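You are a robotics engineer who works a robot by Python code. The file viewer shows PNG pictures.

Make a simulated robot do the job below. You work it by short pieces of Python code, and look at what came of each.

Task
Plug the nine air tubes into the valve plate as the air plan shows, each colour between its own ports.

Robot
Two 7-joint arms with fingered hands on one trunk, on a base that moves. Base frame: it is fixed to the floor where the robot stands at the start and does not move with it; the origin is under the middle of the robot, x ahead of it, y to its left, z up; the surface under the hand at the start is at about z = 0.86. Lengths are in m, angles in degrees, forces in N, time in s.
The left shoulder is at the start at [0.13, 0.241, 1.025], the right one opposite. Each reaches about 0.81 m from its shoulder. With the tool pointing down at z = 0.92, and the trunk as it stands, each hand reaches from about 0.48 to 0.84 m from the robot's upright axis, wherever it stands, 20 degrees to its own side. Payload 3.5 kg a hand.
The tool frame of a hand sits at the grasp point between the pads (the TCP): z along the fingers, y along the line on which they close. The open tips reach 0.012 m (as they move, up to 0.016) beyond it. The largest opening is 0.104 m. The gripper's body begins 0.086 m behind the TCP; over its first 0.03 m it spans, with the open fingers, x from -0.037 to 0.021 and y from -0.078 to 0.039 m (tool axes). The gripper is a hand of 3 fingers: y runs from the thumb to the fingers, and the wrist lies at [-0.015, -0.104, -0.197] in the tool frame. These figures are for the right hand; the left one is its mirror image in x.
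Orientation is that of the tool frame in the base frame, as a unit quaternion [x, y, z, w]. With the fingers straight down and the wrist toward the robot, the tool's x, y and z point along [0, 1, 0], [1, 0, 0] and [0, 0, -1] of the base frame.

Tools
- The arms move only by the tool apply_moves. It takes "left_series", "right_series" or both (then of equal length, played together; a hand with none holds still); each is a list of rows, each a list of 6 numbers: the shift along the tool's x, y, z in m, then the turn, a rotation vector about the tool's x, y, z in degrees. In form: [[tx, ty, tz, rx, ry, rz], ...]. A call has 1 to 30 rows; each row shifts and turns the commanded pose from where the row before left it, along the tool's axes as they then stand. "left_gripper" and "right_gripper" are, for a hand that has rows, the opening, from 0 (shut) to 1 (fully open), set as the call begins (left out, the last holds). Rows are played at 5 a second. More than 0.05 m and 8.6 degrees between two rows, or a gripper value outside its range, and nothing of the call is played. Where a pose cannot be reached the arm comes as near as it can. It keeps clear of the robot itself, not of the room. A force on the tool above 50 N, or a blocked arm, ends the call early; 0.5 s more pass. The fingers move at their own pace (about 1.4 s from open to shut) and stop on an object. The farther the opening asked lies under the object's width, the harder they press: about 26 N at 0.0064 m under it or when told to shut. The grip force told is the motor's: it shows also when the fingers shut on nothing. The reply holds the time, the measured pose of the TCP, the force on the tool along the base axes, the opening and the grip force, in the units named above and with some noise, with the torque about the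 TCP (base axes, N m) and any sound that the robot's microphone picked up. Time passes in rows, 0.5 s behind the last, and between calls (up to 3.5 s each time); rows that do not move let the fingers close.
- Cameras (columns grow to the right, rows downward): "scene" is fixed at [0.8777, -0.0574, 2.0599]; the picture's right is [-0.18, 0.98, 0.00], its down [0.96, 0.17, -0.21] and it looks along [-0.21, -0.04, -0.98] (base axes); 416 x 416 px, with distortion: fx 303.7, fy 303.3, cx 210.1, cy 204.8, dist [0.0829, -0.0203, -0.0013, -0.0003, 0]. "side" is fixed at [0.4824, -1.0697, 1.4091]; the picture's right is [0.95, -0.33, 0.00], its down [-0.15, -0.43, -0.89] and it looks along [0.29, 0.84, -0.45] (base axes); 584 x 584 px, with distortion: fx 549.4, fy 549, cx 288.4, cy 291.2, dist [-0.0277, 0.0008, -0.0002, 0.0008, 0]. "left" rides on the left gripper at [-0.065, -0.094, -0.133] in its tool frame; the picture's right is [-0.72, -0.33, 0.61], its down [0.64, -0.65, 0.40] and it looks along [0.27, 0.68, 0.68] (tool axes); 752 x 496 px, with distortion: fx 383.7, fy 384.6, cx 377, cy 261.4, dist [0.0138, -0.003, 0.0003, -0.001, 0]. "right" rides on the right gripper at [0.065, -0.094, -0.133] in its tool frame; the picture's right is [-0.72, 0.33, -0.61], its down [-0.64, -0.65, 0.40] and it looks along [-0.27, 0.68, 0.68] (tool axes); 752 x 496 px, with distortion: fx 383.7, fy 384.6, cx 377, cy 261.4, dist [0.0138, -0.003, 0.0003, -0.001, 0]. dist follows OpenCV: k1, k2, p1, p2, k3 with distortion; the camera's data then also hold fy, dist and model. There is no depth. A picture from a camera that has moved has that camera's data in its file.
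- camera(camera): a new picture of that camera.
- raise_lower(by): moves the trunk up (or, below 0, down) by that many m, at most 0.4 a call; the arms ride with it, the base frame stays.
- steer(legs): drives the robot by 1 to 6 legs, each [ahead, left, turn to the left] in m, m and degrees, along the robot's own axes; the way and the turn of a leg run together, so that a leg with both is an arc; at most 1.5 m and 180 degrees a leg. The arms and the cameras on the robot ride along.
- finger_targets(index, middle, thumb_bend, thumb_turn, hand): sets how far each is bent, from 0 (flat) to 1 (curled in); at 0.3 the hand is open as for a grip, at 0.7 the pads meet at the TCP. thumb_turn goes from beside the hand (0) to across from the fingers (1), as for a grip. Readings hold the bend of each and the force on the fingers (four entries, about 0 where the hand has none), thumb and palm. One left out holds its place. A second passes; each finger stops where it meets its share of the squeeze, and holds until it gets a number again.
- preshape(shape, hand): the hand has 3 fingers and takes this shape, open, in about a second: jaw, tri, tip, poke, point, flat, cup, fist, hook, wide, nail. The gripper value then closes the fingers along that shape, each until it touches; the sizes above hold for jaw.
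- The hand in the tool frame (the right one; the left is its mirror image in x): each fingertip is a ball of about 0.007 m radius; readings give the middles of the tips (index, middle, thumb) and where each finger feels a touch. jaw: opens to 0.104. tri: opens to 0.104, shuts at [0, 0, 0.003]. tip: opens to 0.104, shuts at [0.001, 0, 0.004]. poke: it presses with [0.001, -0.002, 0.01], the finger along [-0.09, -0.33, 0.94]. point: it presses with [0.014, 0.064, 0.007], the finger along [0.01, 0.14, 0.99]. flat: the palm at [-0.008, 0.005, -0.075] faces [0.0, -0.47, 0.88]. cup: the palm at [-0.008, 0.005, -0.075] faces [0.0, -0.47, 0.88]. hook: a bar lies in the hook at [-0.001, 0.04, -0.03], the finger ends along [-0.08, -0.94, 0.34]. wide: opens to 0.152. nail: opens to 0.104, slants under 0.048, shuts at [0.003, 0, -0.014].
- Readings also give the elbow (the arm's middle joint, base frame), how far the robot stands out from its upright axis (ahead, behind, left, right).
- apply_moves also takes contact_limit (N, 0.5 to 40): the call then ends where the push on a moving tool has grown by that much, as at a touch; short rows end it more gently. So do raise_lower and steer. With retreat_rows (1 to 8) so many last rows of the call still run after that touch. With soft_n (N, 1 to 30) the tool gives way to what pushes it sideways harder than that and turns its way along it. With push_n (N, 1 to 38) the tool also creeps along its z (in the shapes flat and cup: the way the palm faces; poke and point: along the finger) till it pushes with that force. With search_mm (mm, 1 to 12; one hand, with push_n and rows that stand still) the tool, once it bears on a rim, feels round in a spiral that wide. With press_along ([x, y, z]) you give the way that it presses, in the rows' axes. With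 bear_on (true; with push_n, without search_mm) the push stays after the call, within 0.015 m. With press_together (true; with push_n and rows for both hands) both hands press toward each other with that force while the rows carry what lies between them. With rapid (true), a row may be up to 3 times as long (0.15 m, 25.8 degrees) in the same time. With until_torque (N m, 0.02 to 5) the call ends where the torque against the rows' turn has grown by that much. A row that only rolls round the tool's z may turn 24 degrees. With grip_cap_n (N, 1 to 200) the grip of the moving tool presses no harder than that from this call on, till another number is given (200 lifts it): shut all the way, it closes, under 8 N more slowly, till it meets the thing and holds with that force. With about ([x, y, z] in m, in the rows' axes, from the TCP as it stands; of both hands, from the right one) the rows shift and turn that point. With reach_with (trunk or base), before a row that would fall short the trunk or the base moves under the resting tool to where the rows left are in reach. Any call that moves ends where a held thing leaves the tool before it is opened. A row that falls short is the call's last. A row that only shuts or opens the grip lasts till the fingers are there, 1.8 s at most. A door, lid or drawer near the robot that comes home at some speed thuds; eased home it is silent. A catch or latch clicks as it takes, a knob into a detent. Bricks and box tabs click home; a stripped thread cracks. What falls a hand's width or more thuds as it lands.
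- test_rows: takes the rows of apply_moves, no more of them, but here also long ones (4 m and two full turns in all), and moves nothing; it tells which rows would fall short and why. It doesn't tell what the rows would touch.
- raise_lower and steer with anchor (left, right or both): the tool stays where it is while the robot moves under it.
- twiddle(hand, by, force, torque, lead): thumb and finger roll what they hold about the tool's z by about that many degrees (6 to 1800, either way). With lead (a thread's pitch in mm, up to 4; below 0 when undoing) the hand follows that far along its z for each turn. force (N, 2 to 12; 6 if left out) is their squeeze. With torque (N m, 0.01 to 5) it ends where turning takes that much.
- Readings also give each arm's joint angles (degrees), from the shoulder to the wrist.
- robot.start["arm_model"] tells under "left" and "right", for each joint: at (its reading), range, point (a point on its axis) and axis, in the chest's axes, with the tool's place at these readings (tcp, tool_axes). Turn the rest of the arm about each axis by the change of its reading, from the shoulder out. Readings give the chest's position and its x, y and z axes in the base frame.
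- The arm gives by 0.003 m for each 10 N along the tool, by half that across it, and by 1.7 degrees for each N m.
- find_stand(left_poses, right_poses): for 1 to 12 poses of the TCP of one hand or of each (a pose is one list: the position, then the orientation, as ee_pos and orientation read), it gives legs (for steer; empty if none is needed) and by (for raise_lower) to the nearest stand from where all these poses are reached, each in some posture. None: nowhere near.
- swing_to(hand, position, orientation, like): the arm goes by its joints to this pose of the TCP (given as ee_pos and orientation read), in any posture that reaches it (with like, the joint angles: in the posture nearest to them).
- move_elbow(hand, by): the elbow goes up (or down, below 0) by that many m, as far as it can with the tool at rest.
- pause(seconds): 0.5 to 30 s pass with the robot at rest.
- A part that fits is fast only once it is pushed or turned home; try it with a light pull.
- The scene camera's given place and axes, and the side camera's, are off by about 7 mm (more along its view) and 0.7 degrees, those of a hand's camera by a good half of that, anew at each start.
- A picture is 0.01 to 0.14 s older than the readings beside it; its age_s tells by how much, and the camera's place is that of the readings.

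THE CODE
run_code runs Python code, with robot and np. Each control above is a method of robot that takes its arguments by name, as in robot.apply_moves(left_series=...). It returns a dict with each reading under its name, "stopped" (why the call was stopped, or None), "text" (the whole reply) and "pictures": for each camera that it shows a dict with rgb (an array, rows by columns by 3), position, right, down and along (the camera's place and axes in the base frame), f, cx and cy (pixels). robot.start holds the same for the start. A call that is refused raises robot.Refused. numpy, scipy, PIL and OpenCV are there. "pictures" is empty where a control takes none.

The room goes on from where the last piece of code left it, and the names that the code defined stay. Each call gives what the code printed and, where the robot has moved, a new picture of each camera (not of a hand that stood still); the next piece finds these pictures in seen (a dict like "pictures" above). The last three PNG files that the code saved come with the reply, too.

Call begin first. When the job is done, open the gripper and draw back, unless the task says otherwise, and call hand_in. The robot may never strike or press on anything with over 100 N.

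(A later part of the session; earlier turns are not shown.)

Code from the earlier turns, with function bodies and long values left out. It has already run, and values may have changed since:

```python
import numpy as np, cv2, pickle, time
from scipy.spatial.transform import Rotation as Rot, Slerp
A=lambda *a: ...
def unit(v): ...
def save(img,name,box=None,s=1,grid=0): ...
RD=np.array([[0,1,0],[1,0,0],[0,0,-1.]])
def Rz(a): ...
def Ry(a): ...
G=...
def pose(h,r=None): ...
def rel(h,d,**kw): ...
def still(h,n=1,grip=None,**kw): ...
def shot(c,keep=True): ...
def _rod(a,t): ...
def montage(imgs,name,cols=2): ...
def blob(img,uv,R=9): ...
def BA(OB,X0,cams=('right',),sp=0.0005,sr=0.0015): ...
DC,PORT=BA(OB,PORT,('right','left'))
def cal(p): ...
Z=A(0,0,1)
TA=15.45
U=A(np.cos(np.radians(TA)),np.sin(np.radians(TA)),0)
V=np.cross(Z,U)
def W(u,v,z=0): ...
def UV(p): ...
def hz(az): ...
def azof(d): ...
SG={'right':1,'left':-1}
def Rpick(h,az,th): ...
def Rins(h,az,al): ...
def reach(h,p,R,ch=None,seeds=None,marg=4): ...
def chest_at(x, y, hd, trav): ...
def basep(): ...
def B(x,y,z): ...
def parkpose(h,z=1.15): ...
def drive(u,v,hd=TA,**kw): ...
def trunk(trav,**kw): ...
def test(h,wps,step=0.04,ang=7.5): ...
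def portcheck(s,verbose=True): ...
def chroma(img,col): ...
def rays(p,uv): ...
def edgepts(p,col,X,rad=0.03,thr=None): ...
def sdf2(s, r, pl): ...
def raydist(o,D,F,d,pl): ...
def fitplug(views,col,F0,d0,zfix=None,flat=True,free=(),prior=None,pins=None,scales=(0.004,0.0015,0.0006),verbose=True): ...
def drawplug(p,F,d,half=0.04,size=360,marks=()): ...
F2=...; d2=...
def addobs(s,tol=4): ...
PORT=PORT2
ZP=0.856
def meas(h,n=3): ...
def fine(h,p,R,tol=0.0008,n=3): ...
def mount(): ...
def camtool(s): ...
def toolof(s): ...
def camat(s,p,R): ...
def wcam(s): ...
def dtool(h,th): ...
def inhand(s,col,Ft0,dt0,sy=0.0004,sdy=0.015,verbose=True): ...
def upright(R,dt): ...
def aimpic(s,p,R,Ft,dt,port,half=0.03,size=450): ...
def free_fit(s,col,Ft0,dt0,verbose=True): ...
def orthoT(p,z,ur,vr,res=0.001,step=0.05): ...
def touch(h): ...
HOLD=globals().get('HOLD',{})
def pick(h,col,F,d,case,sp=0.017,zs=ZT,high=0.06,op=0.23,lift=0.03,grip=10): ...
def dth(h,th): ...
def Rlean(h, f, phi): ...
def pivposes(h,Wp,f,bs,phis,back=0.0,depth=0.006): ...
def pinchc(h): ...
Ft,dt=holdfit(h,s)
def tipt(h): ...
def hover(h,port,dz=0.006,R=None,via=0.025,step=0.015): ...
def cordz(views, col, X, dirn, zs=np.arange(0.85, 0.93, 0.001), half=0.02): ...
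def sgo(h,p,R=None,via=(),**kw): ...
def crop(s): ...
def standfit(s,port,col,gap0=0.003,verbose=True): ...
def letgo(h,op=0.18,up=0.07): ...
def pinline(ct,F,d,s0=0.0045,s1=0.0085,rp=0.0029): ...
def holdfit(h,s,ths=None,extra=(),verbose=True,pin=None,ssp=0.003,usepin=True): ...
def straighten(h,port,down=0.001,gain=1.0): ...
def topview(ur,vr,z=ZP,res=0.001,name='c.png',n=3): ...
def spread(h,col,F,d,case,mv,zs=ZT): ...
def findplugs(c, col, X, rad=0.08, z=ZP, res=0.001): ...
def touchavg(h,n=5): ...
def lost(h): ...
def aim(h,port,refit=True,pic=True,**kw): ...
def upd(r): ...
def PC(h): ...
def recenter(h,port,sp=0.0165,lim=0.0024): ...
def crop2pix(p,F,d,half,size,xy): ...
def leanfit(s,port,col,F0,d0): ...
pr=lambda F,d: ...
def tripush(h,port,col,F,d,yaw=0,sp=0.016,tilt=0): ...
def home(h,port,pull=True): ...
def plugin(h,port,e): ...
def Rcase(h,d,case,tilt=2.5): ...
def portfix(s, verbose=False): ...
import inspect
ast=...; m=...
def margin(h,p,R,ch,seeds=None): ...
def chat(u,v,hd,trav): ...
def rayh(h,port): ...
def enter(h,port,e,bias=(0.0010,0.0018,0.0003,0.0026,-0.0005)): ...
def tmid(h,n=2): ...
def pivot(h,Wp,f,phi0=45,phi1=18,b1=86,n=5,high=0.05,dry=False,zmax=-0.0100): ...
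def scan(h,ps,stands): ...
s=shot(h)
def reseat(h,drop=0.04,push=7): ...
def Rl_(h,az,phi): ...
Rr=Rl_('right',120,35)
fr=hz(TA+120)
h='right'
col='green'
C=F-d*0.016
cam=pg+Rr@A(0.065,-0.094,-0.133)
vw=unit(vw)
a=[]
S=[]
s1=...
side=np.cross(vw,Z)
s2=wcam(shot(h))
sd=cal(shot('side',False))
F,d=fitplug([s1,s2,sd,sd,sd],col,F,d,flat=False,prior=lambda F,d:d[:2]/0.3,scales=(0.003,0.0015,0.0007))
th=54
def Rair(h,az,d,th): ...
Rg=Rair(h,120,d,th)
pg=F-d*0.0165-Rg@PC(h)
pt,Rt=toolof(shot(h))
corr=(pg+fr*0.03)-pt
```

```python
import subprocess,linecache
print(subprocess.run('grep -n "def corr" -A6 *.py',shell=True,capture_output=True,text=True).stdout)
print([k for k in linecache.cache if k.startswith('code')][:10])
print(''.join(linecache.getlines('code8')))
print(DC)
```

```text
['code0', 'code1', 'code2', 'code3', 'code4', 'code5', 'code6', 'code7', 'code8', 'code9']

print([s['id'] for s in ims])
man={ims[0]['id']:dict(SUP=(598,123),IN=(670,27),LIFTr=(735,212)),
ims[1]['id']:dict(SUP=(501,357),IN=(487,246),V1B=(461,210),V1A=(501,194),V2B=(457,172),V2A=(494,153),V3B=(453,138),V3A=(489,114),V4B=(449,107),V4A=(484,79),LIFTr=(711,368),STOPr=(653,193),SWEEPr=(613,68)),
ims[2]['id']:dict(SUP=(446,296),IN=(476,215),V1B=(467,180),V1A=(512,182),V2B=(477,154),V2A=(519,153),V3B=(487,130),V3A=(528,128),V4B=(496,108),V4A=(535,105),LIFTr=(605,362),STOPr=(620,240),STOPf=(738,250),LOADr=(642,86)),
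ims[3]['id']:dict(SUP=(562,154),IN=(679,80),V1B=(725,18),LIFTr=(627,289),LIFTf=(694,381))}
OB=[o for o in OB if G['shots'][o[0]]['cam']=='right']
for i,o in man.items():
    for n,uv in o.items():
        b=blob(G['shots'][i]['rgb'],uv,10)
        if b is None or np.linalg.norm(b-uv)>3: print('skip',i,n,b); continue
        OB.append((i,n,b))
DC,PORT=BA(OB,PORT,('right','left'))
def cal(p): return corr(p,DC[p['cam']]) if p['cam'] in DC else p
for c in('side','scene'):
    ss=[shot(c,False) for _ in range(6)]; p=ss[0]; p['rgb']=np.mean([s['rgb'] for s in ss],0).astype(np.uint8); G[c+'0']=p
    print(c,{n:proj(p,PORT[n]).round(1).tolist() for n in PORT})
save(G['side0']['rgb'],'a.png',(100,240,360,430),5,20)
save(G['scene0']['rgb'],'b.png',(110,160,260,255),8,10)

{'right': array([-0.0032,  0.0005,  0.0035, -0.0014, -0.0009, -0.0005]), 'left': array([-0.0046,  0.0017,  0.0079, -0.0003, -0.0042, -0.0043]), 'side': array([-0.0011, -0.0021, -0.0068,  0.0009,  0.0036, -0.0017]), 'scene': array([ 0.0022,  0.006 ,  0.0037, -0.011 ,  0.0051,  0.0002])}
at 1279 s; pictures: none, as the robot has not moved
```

```python
for k in list(linecache.cache):
    if k.startswith('code'):
        t=''.join(linecache.getlines(k))
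        if 'def corr' in t:
            try:
                for n in ast.parse(t).body:
                    if isinstance(n,ast.FunctionDef) and n.name=='corr': CORR=ast.get_source_segment(t,n); print(k,CORR)
            except Exception as ex: print(k,ex)
exec(CORR)
# keep a copy of all helpers, to guard against such slips
KEEP={k:v for k,v in globals().items() if inspect.isfunction(v)}
def guard():
    for k,v in KEEP.items():
        if not callable(globals().get(k)): globals()[k]=v; print('restored',k)
print(sorted(KEEP))
s=shot(h); pt,Rt=toolof(s); sd=cal(shot('side',False))
F2,d2=fitplug([wcam(s),sd,sd],col,F+U*0.005-V*0.005,d,flat=False,scales=(0.003,0.0015,0.0007)); print(UV(F2),UV(d2),'in tool',(Rt.T@(F2-d2*0.0165-pt)-PC(h))*1000)
touch(h); print(G['st']['right_fingertips'])
save(np.hstack([drawplug(c,F2,d2,hh,500) for c,hh in((wcam(s),0.04),(sd,0.09))]),'a.png')
```

```text
code6 def corr(p,d,e=None):
    # d: correction in the camera frame (3 shift, 3 rotvec); e: per-shot error
    q=dict(p); R=Rof(p); d=np.array(d)+(0 if e is None else e)
    q['position']=p['position']+R@d[:3]; R=R@Rot.from_rotvec(d[3:6]).as_matrix()
    q['right'],q['down'],q['along']=R.T; return q
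['A', 'B', 'BA', 'Kof', 'PC', 'Rair', 'Rcase', 'Rins', 'Rl_', 'Rlean', 'Rof', 'Rpick', 'Rv', 'Rx', 'Ry', 'Rz', 'UV', 'W', '_rod', 'addobs', 'aim', 'aimpic', 'angR', 'azof', 'basep', 'blob', 'cal', 'camat', 'camtool', 'chat', 'chest', 'chest_at', 'chroma', 'cordz', 'corr', 'crop', 'crop2pix', 'drawplug', 'drive', 'dth', 'dtool', 'edgepts', 'enter', 'findplugs', 'fine', 'fitplug', 'fk', 'free_fit', 'go', 'holdfit', 'home', 'hover', 'hz', 'ik', 'inhand', 'leanfit', 'least_squares', 'letgo', 'lookpose', 'lost', 'margin', 'meas', 'mkrows', 'montage', 'mount', 'ogrid', 'onz', 'ortho', 'orthoT', 'parkpose', 'path', 'pick', 'pinchc', 'pinline', 'pivot', 'pivposes', 'play', 'plugin', 'portcheck', 'portfix', 'pose', 'pr', 'proj', 'quat', 'ray', 'raydist', 'rayh', 'rays', 'reach', 'recenter', 'rel', 'reseat', 'save', 'scan', 'sdf2', 'sgo', 'shot', 'show', 'spread', 'standfit', 'still', 'straighten', 'test', 'tipt', 'tmid', 'toolof', 'topview', 'touch', 'touchavg', 'tri', 'tripush', 'trunk', 'unit', 'upd', 'upright', 'wcam']
fit F [ 0.6416 -0.1088  1.0103] az 4.3 el -86.2 [(232, 0.33), (93, 0.75), (93, 0.75)] {}
[ 0.5894 -0.2758  1.0103] [ 0.0646 -0.0128 -0.9978] in tool [-8.1961 -0.0123  6.2714]
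  w 0.0312 ff [0.1, 0.1, 0.0, 0.1, 0.0] F [0.3, 0.2, -0.6] tips [[2.0, 22.7, -14.6], [2.0, -24.3, -14.8]] touch None
[[0.002, 0.0227, -0.0146], [-0.0086, -0.0044, -0.0474], [0.002, -0.0243, -0.0148]]
at 1279 s; pictures: a.png
```

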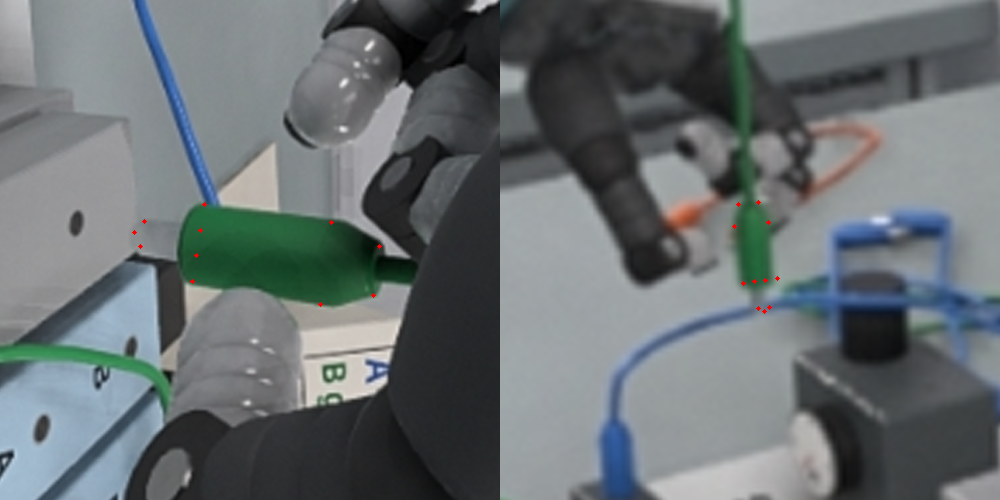

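```python
rel(h,fr*0.035,step=0.006)
th=33; Rg=Rair(h,120,d,th); pg=F-d*0.0165-Rg@PC(h)
cam=pg+Rg@A(0.065,-0.094,-0.133); vw=F-cam; vw[2]=0; vw=unit(vw)
sgo(h,pg-vw*0.045+A(0,0,0.005),Rg,step=0.012); upd(robot.pause(seconds=4))
s3=wcam(shot(h)); sd=cal(shot('side',False))
F,d=fitplug([s3,sd,sd,sd],col,F,d,flat=False,prior=lambda F,d:d[:2]/0.3,scales=(0.003,0.0015,0.0007)); print(UV(F),UV(d))
a=[drawplug(s3,F,d,0.04,400),drawplug(sd,F,d,0.04,400)]
Rg=Rair(h,120,d,th); pg=F-d*0.0160-Rg@PC(h)
sgo(h,pg+fr*0.025,Rg,step=0.01); still(h,1)
pt,Rt=toolof(shot(h)); dp=(pg+fr*0.025)-pt; print(dp*1000)
sgo(h,pose(h)[0]+dp*0.7-fr*0.025,Rg,step=0.004); still(h,5); s=shot(h); sd=cal(shot('side',False)); pt,Rt=toolof(s)
F2,d2=fitplug([wcam(s),sd,sd],col,F,d,flat=False,scales=(0.003,0.0015,0.0007)); print(UV(F2-F)*1000,'in tool',(Rt.T@(F2-d2*0.0160-pt)-PC(h))*1000)
a+= [drawplug(wcam(s),F2,d2,0.04,400),drawplug(sd,F2,d2,0.06,400)]; montage(a,'a.png',4)
```

```text
fit F [ 0.6356 -0.1009  1.0111] az -21.1 el -88.6 [(186, 0.18), (96, 0.8), (96, 0.8), (96, 0.8)] {}
[ 0.5857 -0.2665  1.0111] [ 0.0197 -0.0146 -0.9997]
[0.6798 1.278  0.8429]
fit F [ 0.6328 -0.1064  1.0109] az -33.9 el -86.3 [(250, 0.24), (81, 0.83), (81, 0.83)] {}
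[-4.134  -4.5569 -0.159 ] in tool [-1.0717 -5.0925  0.5827]
at 1290 s; pictures: scene, right, side, a.png
```

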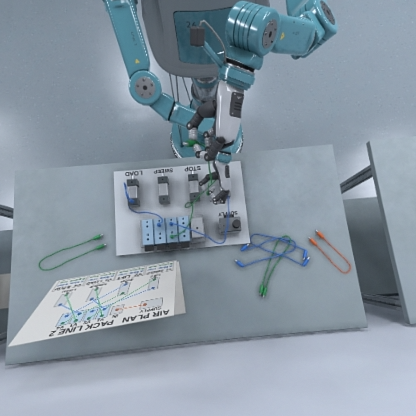

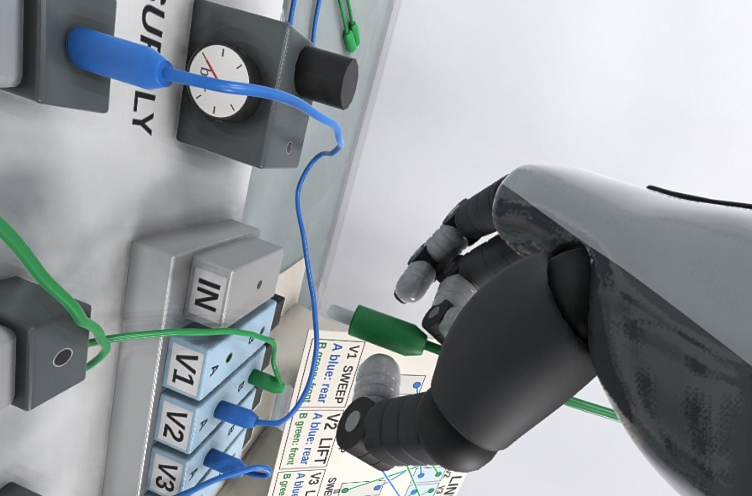

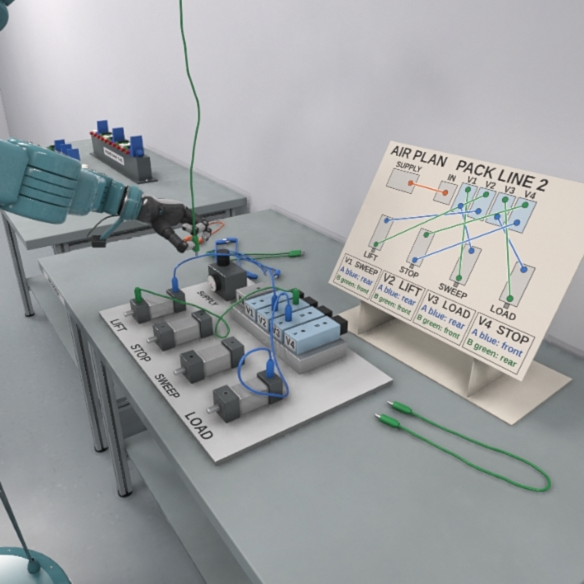

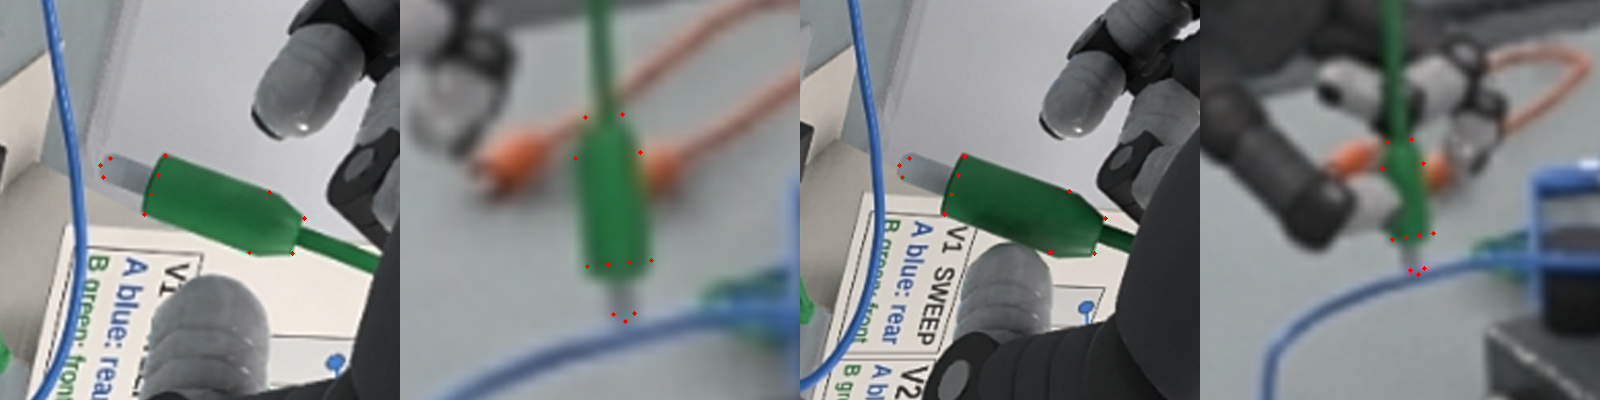

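```python
rel(h,-pose(h)[1][:,1]*0.002,step=0.002)
still(h,8,grip=0.0,grip_cap_n=6); still(h,2,grip=0.0,grip_cap_n=10); m=tmid(h,4); touch(h); print(m*1000)
HOLD[h]=dict(col=col,case='A',sp=0.016,th=float(th),sx=SG[h]); s=shot(h); Ft,dt=holdfit(h,s); save(drawplug(camtool(s),Ft,dt,0.035,400),'a.png')
```

```text
w 0.0056 ff [10.0, 0.0, 0.0, 0.1, 9.5] F [-0.3, -0.4, 0.0] tips [[3.3, 8.6, -12.5], [2.3, -12.5, -16.1]] touch [[4.8, 4.5, -14.1], None, [2.2, -7.6, -17.5]]
[  3.9375  -1.9625 -15.5375]
  hold d [ 0.85 -0.03  0.52] th 31.5 sp 17.0 off [ 0.9  0.6 -1.5] tip [28.6 -2.4 -0.8] score 147 pin 12.0/-0.20*
at 1296 s; pictures: scene, right, side, a.png
```

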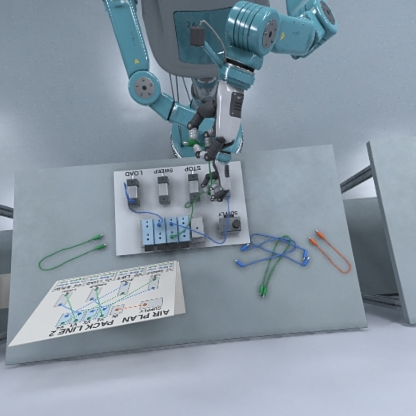

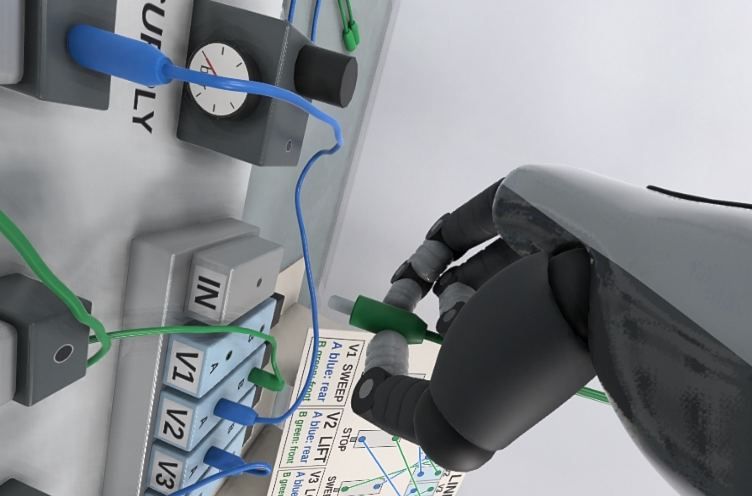

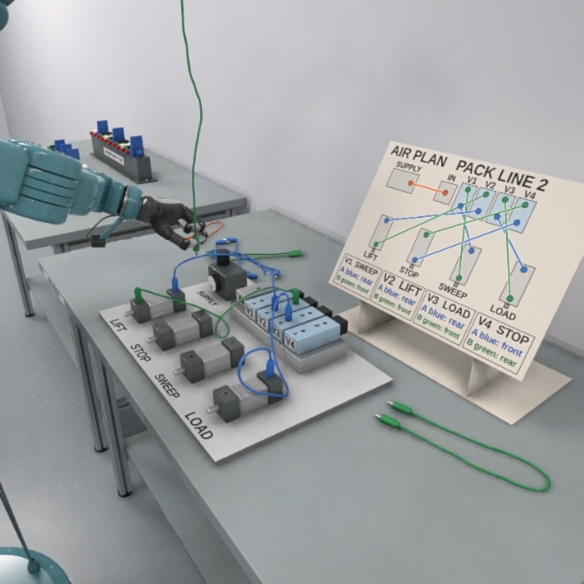

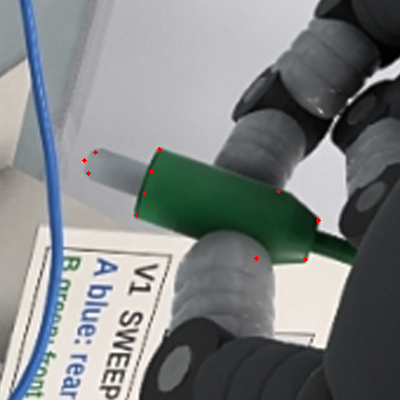

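```python
HOLD['right']['sp']=0.017
sgo('left',W(0.55,-0.35,1.43),step=0.012)
sgo('right',W(0.49,-0.345,1.06),Rl_('right',90,45),step=0.012,ang=4)
upd(robot.raise_lower(by=-0.09)); print(UV(pose('left')[0]),UV(pose('right')[0]))
sgo('left',W(0.51,-0.39,1.29),step=0.012); touch('left'); touch('right')
F,d=holdfit(h,shot(h),usepin=False)
pivot(h,PORT['STOPf']-V*0.020,V,n=4,high=0.03)
```

```text
[ 0.5487 -0.349   1.3416] [ 0.4896 -0.3428  0.9714]
  w 0.0051 ff [8.9, 0.0, 0.0, 0.0, 8.9] F [-0.6, 0.5, -1.0] tips [[-3.9, 9.3, -12.9], [-4.5, -12.6, -15.2]] touch [[-3.1, 3.6, -11.3], None, [-2.8, -8.4, -11.7]]
  w 0.0056 ff [9.5, 0.0, 0.1, 0.0, 9.3] F [1.1, -0.4, 0.4] tips [[3.3, 8.6, -12.5], [3.9, -13.4, -16.4]] touch [[4.8, 3.6, -13.7], None, [5.1, -8.5, -16.8]]
  hold d [0.84 0.03 0.55] th 33.3 sp 17.3 off [ 1.7  0.4 -2.5] tip [29.1 -0.9 -0.9] score 167 
  pivot 33:x4.7,z-15.2,g10 42:x4.9,z-15.1,g10 51:x5.2,z-14.1,g11 59:x4.4,z-13.5,g11 68:x5.1,z-11.7,g10 free z-14.0
  hold d [ 0.58 -0.05  0.81] th 54.6 sp 17.9 off [ 1.8 -0.1 -1.3] tip [22.  -3.7  8.5] score 154 pin 3.6/0.40*
at 1319 s; pictures: scene, right, left, side, b.png
```

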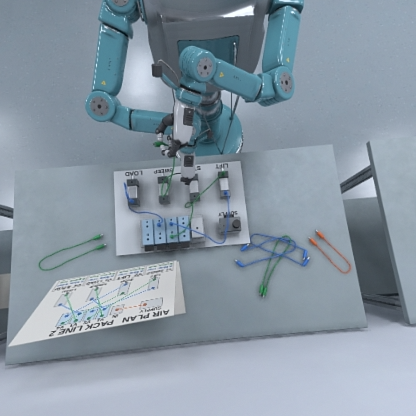

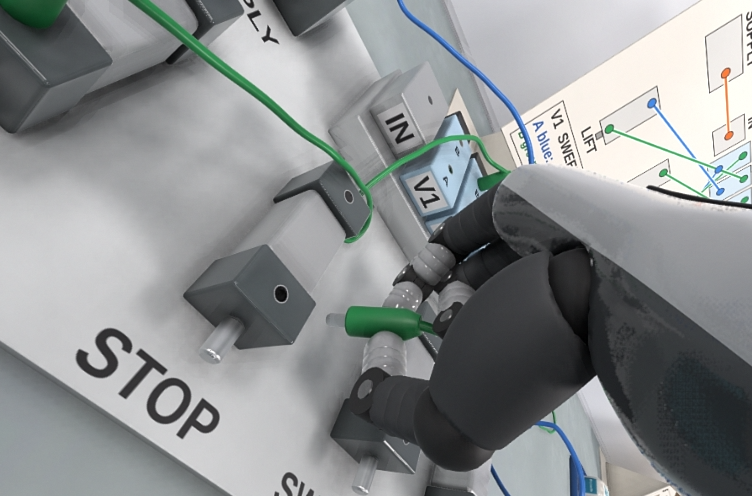

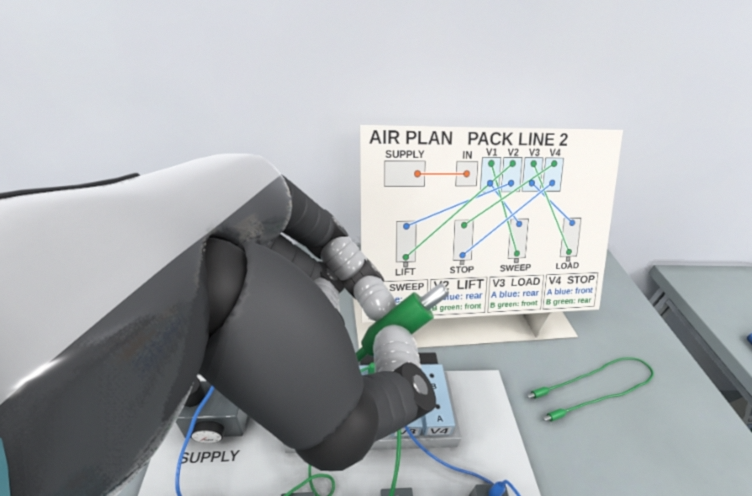

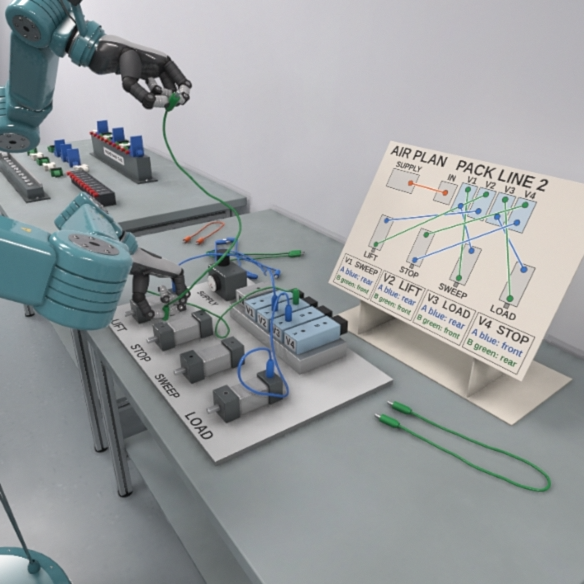

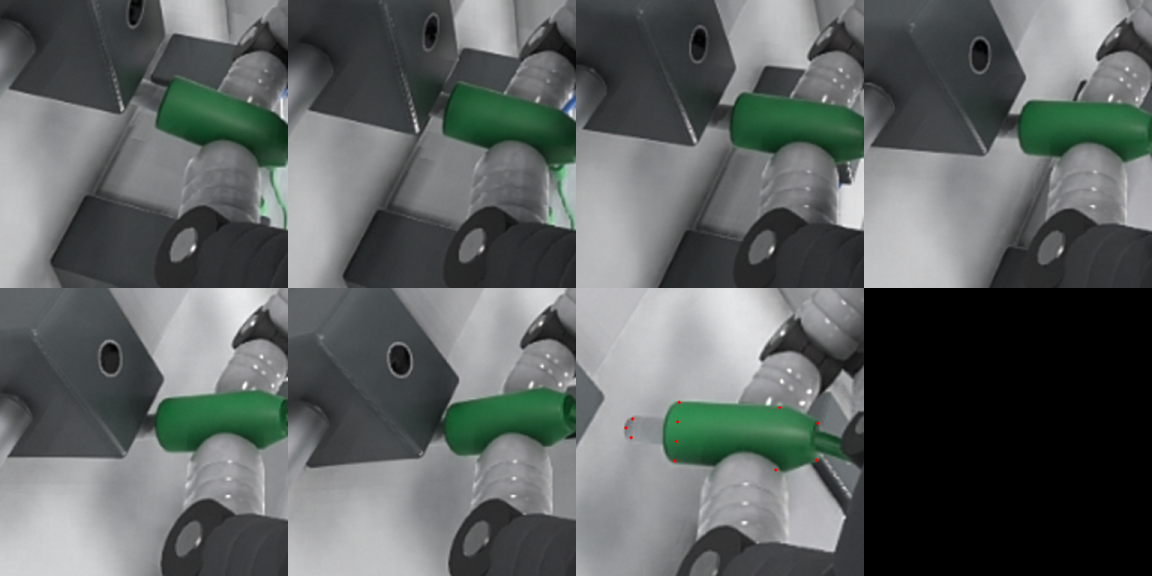

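```python
port='STOPr'
sgo('left',W(0.55,-0.37,1.32),step=0.012)
rel(h,(0,0,0.015),step=0.01)
hover(h,port,dz=0.010,via=0.015,R=Rz(30)@pose(h)[1]); e=aim(h,port)
```

```text
tip-port [0.1 3.6 9.1] lean [-1.9  2. ] th 52 sp 17.7 off 2.7 ports 3 True Fz 0.1
at 1324 s; pictures: scene, right, left, side, a.png
```

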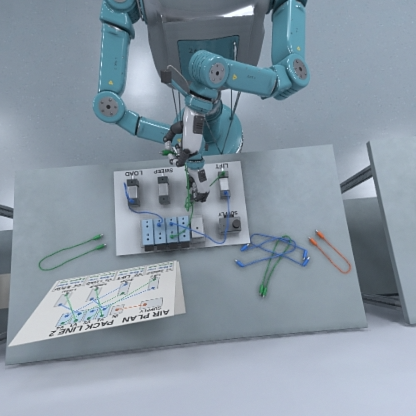

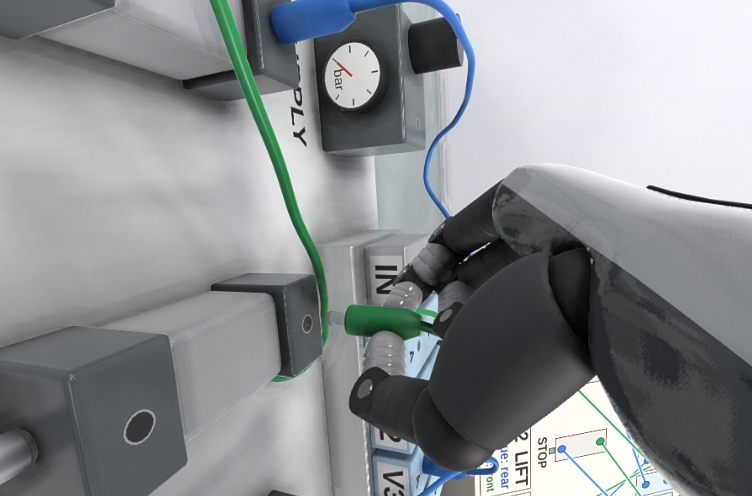

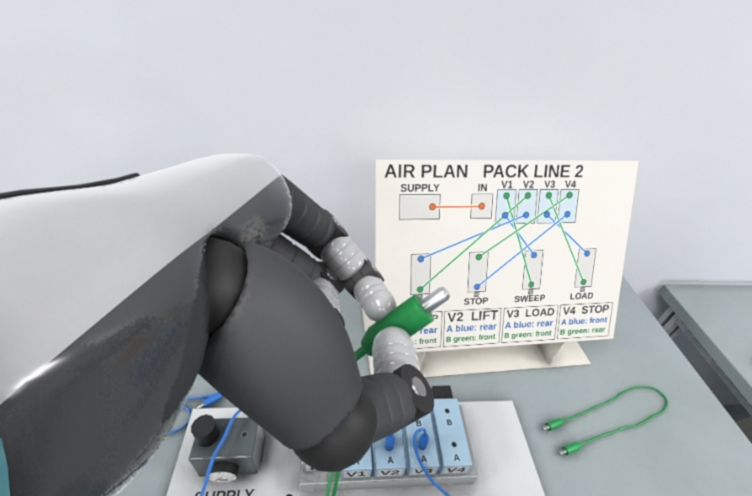

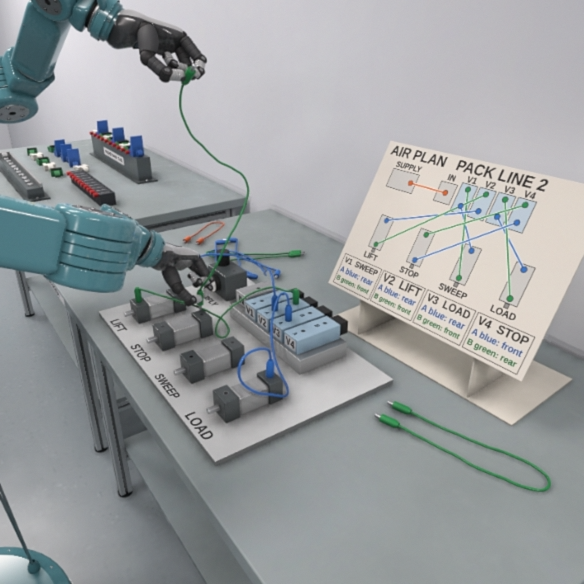

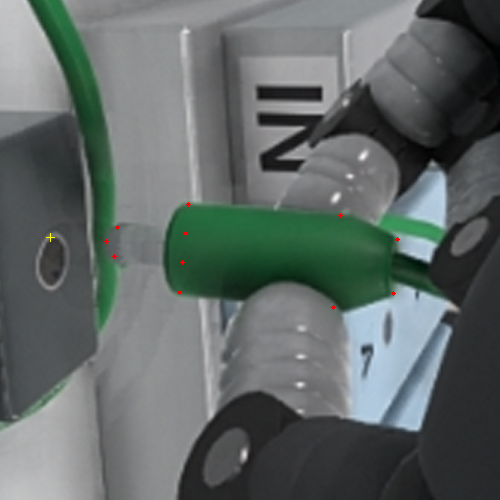

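```python
hover(h,port,dz=0.007,via=0); e=aim(h,port,pic=False)
e=enter(h,port,e); print(G['bias'])
home(h,port)
```

```text
tip-port [-2.8  2.2  8.1] lean [-0.4  1.1] th 51 sp 18.1 off 2.8 ports 2 True Fz -0.6
  tip-port [-0.8 -1.1  3.5] lean [-1.   0.2] th 51 sp 18.1 off 2.8 ports 2 True Fz -0.6
  tip-port [ 1.  -1.6  3.5] lean [-0.6 -0.1] th 52 sp 18.1 off 2.8 ports 2 True Fz 0.0
  tip-port [ 1.1 -0.   1.1] lean [-0.6  0.3] th 51 sp 18.0 off 2.6 ports 3 True Fz 0.0
  tip-port [-1.   0.6 -3.6] lean [-4.3  3.2] th 47 sp 17.9 off 3.5 ports 2 False Fz 1.6
  w 0.0031 ff [12.1, 0.0, 0.0, 0.0, 9.9] F [3.0, -0.4, 3.1] tips [[5.0, 8.1, -12.9], [2.5, -13.1, -15.3]] touch [[6.0, 4.3, -13.0], None, [2.8, -7.5, -16.4]]
  tip-port [-2.2  0.9 -4.3] lean [-3.5  0.5] th 50 sp 17.6 off 3.1 ports 2 False Fz 3.1
  tip-port [-1.6  1.  -5.8] lean [-2.4  0.5] th 50 sp 17.4 off 3.1 ports 2 False Fz 4.2
  w 0.0031 ff [12.2, 0.0, 0.0, 0.0, 9.9] F [2.2, -0.8, 4.2] tips [[5.0, 8.1, -12.9], [2.5, -13.1, -15.3]] touch [[6.4, 4.0, -13.0], None, [3.3, -7.9, -15.8]]
[('left', 'LIFTr', np.float64(2.5), np.float64(-0.2)), ('left', 'V2A', np.float64(1.3), np.float64(-0.1)), ('right', 'STOPr', np.float64(-1.2), np.float64(0.2))]
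  >> heard: snap
  F[4.0, -1.7, 10.2] gap 5.0 lean [ 0. -4.] sp 14.0 off 6.2
  F[3.4, -1.5, 12.0] gap 4.3 lean [-0. -4.] sp 13.4 off 6.5
  F[5.0, -0.4, 9.5] gap 1.4 lean [ 0. -3.] sp 13.4 off 7.4
  F[4.8, -2.5, 11.9] gap -0.1 lean [-0. -3.] sp 13.3 off 7.4
  pull [4.8, 0.2, -2.5]  standing: gap 0.2 mm xy [-0.3  0.6] lean [ 0.9 -1. ]
at 1350 s; pictures: scene, right, side, a.png, b.png
```

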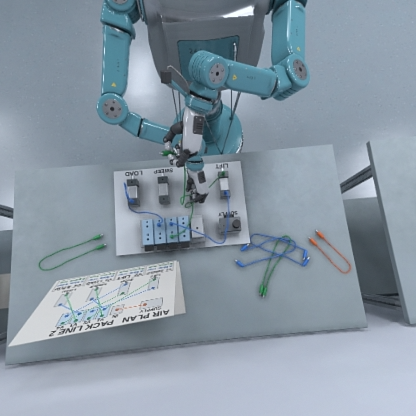

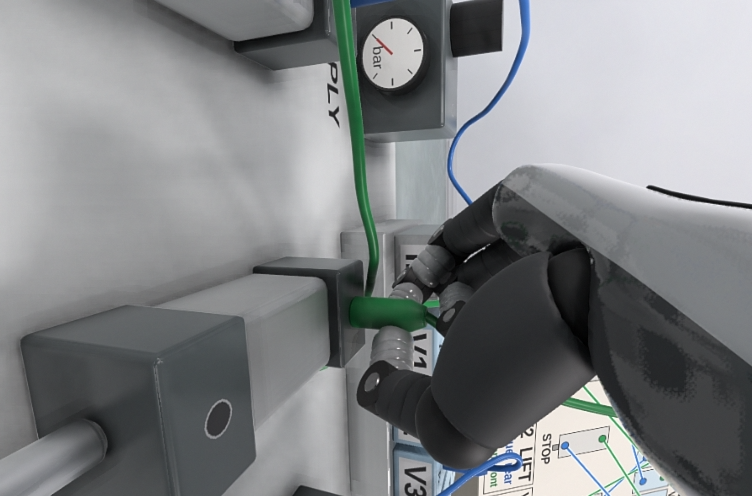

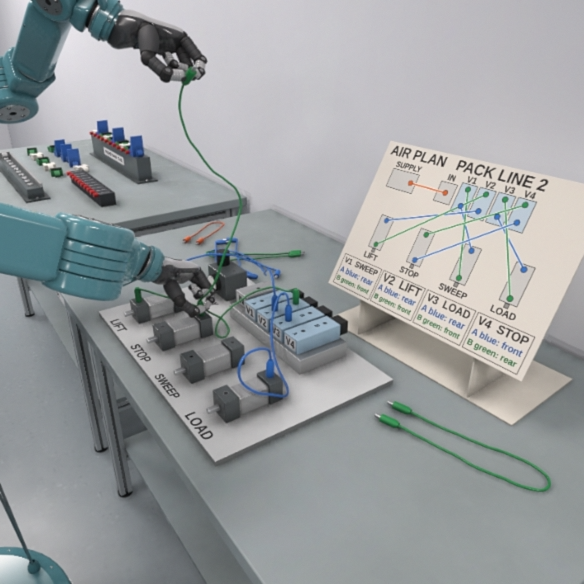

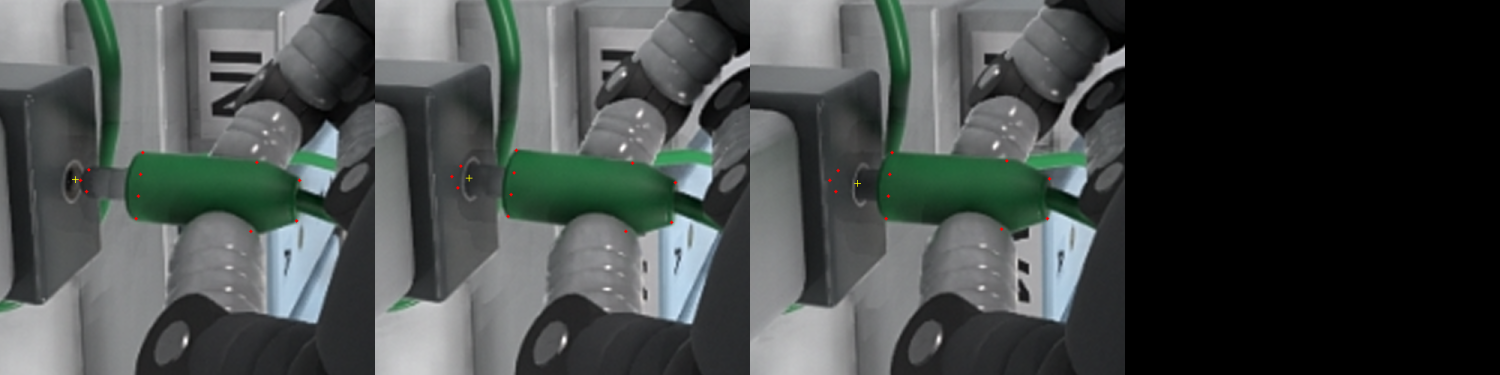

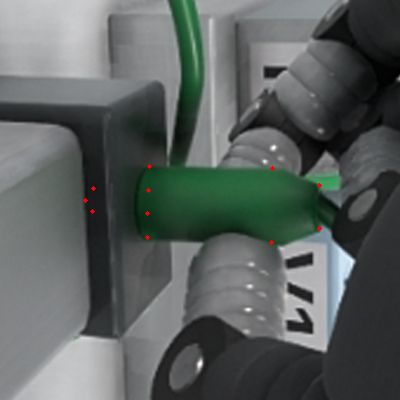

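```python
still(h,3,grip=0.25); fr=hz(TA+120)
rel(h,A(0,0,0.025)+fr*0.01,step=0.006,contact_limit=4); touch(h); rel(h,A(0,0,0.06)+fr*0.035,step=0.012,contact_limit=4); HOLD.pop(h,None)
R=pose(h)[1]; a=[shot(h)['rgb']]
sgo(h,B(0.44,-0.36,1.15),Rz(TA)@Ry(10)@RD,via=[(W(0.45,-0.29,1.06),Rl_('right',110,20)),(W(0.44,-0.45,1.08),Rl_('right',100,10))],step=0.02,contact_limit=4)
touch('left'); save(a[0],'a.png')
```

```text
w 0.0267 ff [0.0, 0.0, 0.0, 0.0, 0.0] F [-0.2, -0.7, -0.9] tips [[2.5, 20.7, -13.8], [2.2, -21.1, -14.5]] touch None
  w 0.0049 ff [9.1, 0.1, 0.0, 0.2, 8.9] F [0.5, -0.9, 0.4] tips [[-3.7, 7.8, -13.3], [-4.0, -12.5, -14.9]] touch [[-3.2, 3.9, -9.8], None, [-3.6, -8.1, -12.9]]
at 1374 s; pictures: scene, right, side, a.png
```

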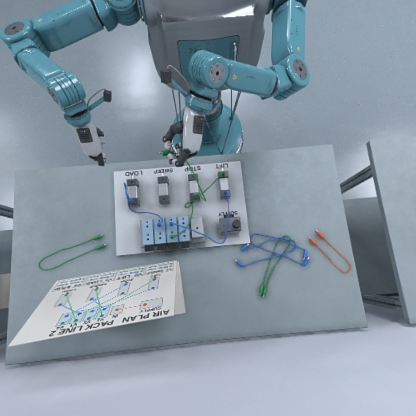

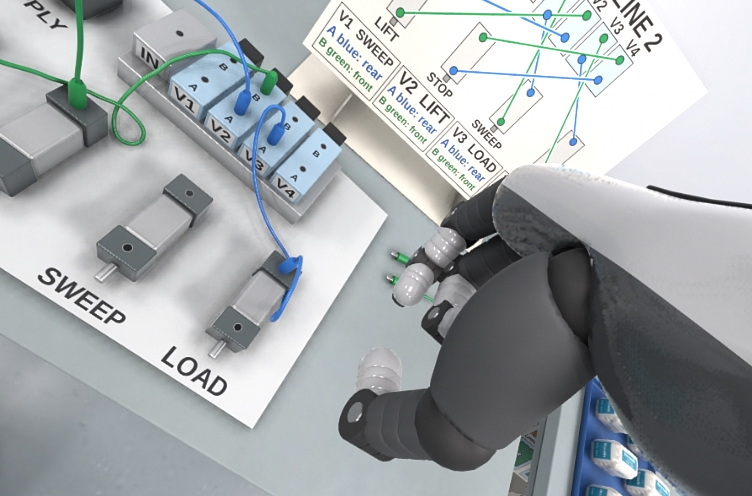

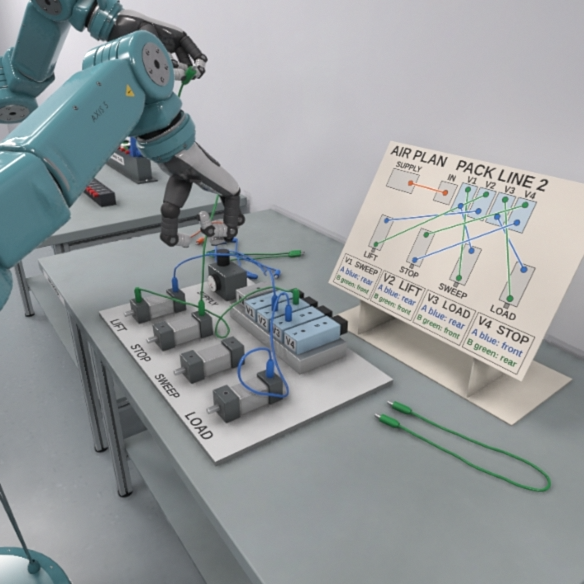

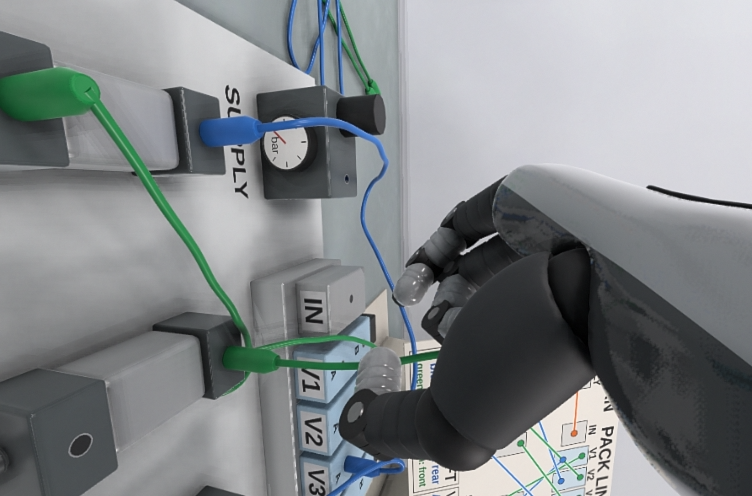

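```python
h='left'
sgo(h,W(0.57,-0.17,1.22),Rl_(h,-120,-30),step=0.015,ang=5)
trunk(0.29,anchor='left')
Rp=Rcase(h,hz(TA+172),'A')
sgo(h,W(0.53,-0.03,0.90),Rp,via=[(W(0.57,-0.07,1.10),Rl_(h,-160,-10)),(W(0.55,-0.03,1.0),Rp)],step=0.012,ang=5); touch(h)
r=rel(h,(0,0,-0.04),step=0.005,contact_limit=2); r=rel(h,(0,0,-0.016),step=0.0015,contact_limit=2.5); print(pose(h)[0]); touch(h)
a=[crop(shot(h))]
still(h,3,grip=0.18); upd(robot.pause(seconds=1.0)); s=shot(h); a.append(crop(s)); montage(a,'a.png',2)
L=findplugs(wcam(s),col,W(0.52,-0.03,ZP),0.06)
```

```text
w 0.0049 ff [9.2, 0.0, 0.0, 0.1, 8.8] F [-0.5, 0.3, 0.0] tips [[-5.2, 8.0, -13.4], [-3.5, -12.9, -15.4]] touch [[-1.9, 3.7, -9.9], None, [-2.1, -8.1, -11.7]]
  (touch)
[0.5169 0.1131 0.8467]
  w 0.0053 ff [9.9, 0.0, 0.0, 0.1, 11.0] F [-0.2, 1.1, 0.1] tips [[-5.4, 8.4, -13.2], [-4.4, -12.5, -15.6]] touch [[-2.5, 2.7, -10.7], None, [-1.8, -8.3, -11.9]]
  plug green [ 0.5118 -0.011 ] az rel 123 score 150
at 1395 s; pictures: scene, right, left, side, a.png
```

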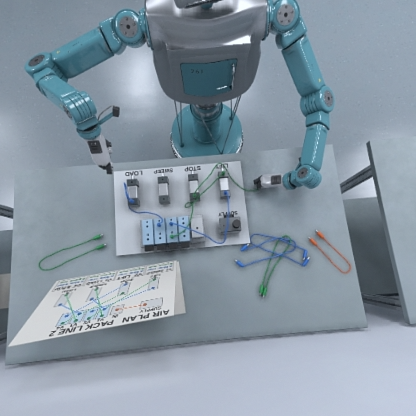

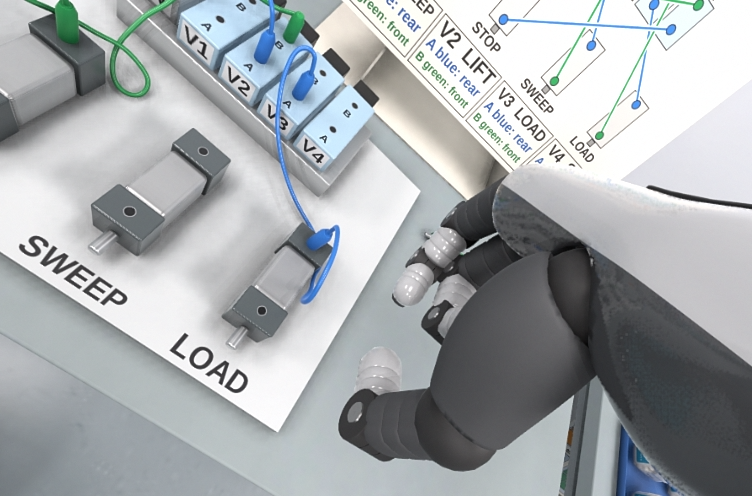

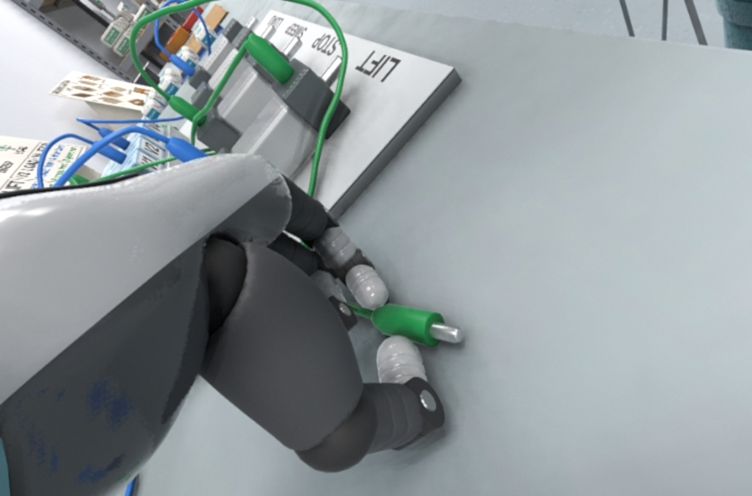

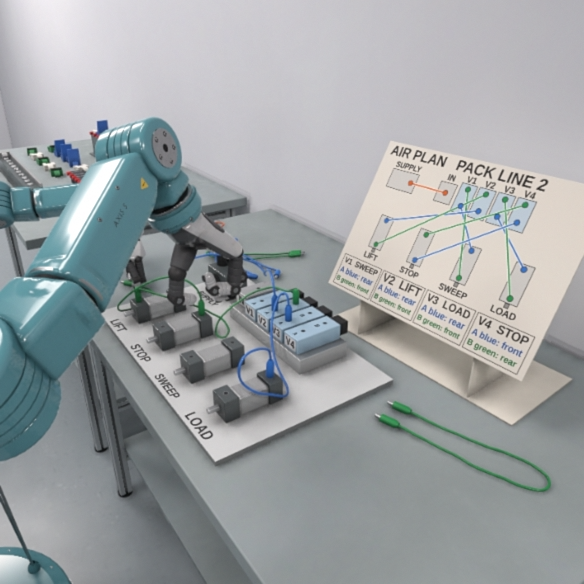

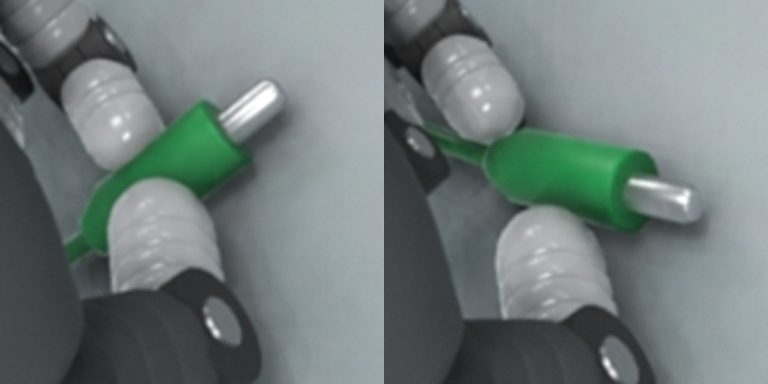

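```python
rel(h,(0,0,0.06),step=0.01); HOLD.pop(h,None); s=shot(h); L=findplugs(wcam(s),col,W(0.52,-0.02,ZP),0.07); F,d=L[0]
Rp=Rcase('left',d,'A'); p=F-d*0.016; p[2]=0.843
print(test('left',[(p+A(0,0,0.07),Rp),(p,Rp)])[:600])
scan('left',{'a':(p,Rp),'h':(p+A(0,0,0.1),Rp)},[(u,v,TA+dh,tr) for u in (0.04,) for v in(-0.22,-0.05,0.1) for dh in(0,-25) for tr in(0.3,0.42)])
topview((0.36,1.0),(-0.6,0.28),res=0.001,name='c.png');
```

```text
plug green [ 0.5191 -0.0025] az rel 88 score 163
left hand would fall short: row 14 (row 14: joint 6, 7 at its end (1 is at the shoulder); short by 0.012 m and 0.0 degrees; the last pose is in reach with the trunk moved by -0.1 m; with reach_with the robot looks for a place from which the rows are in reach)
left fingertips at the last pose, as now bent (base frame): [[0.489, 0.121, 0.857], [0.513, 0.114, 0.889], [0.523, 0.129, 0.857]]
(0.04, -0.22, 15.45, 0.3) a:q4=43 h:q4=56
(0.04, -0.22, 15.45, 0.42) a:X45 h:X18
(0.04, -0.22, -9.55, 0.3) a:q4=85 h:q4=93
(0.04, -0.22, -9.55, 0.42) a:q4=47 h:q4=69
(0.04, -0.05, 15.45, 0.3) a:X15 h:q4=19
(0.04, -0.05, 15.45, 0.42) a:X75 h:X47
(0.04, -0.05, -9.55, 0.3) a:q4=73 h:q4=82
(0.04, -0.05, -9.55, 0.42) a:X3 h:q4=53
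(0.04, 0.1, 15.45, 0.3) a:X72 h:X90
(0.04, 0.1, 15.45, 0.42) a:X150 h:X132
(0.04, 0.1, -9.55, 0.3) a:q4=34 h:q4=50
(0.04, 0.1, -9.55, 0.42) a:X55 h:X26
at 1397 s; pictures: scene, left, side, c.png
```

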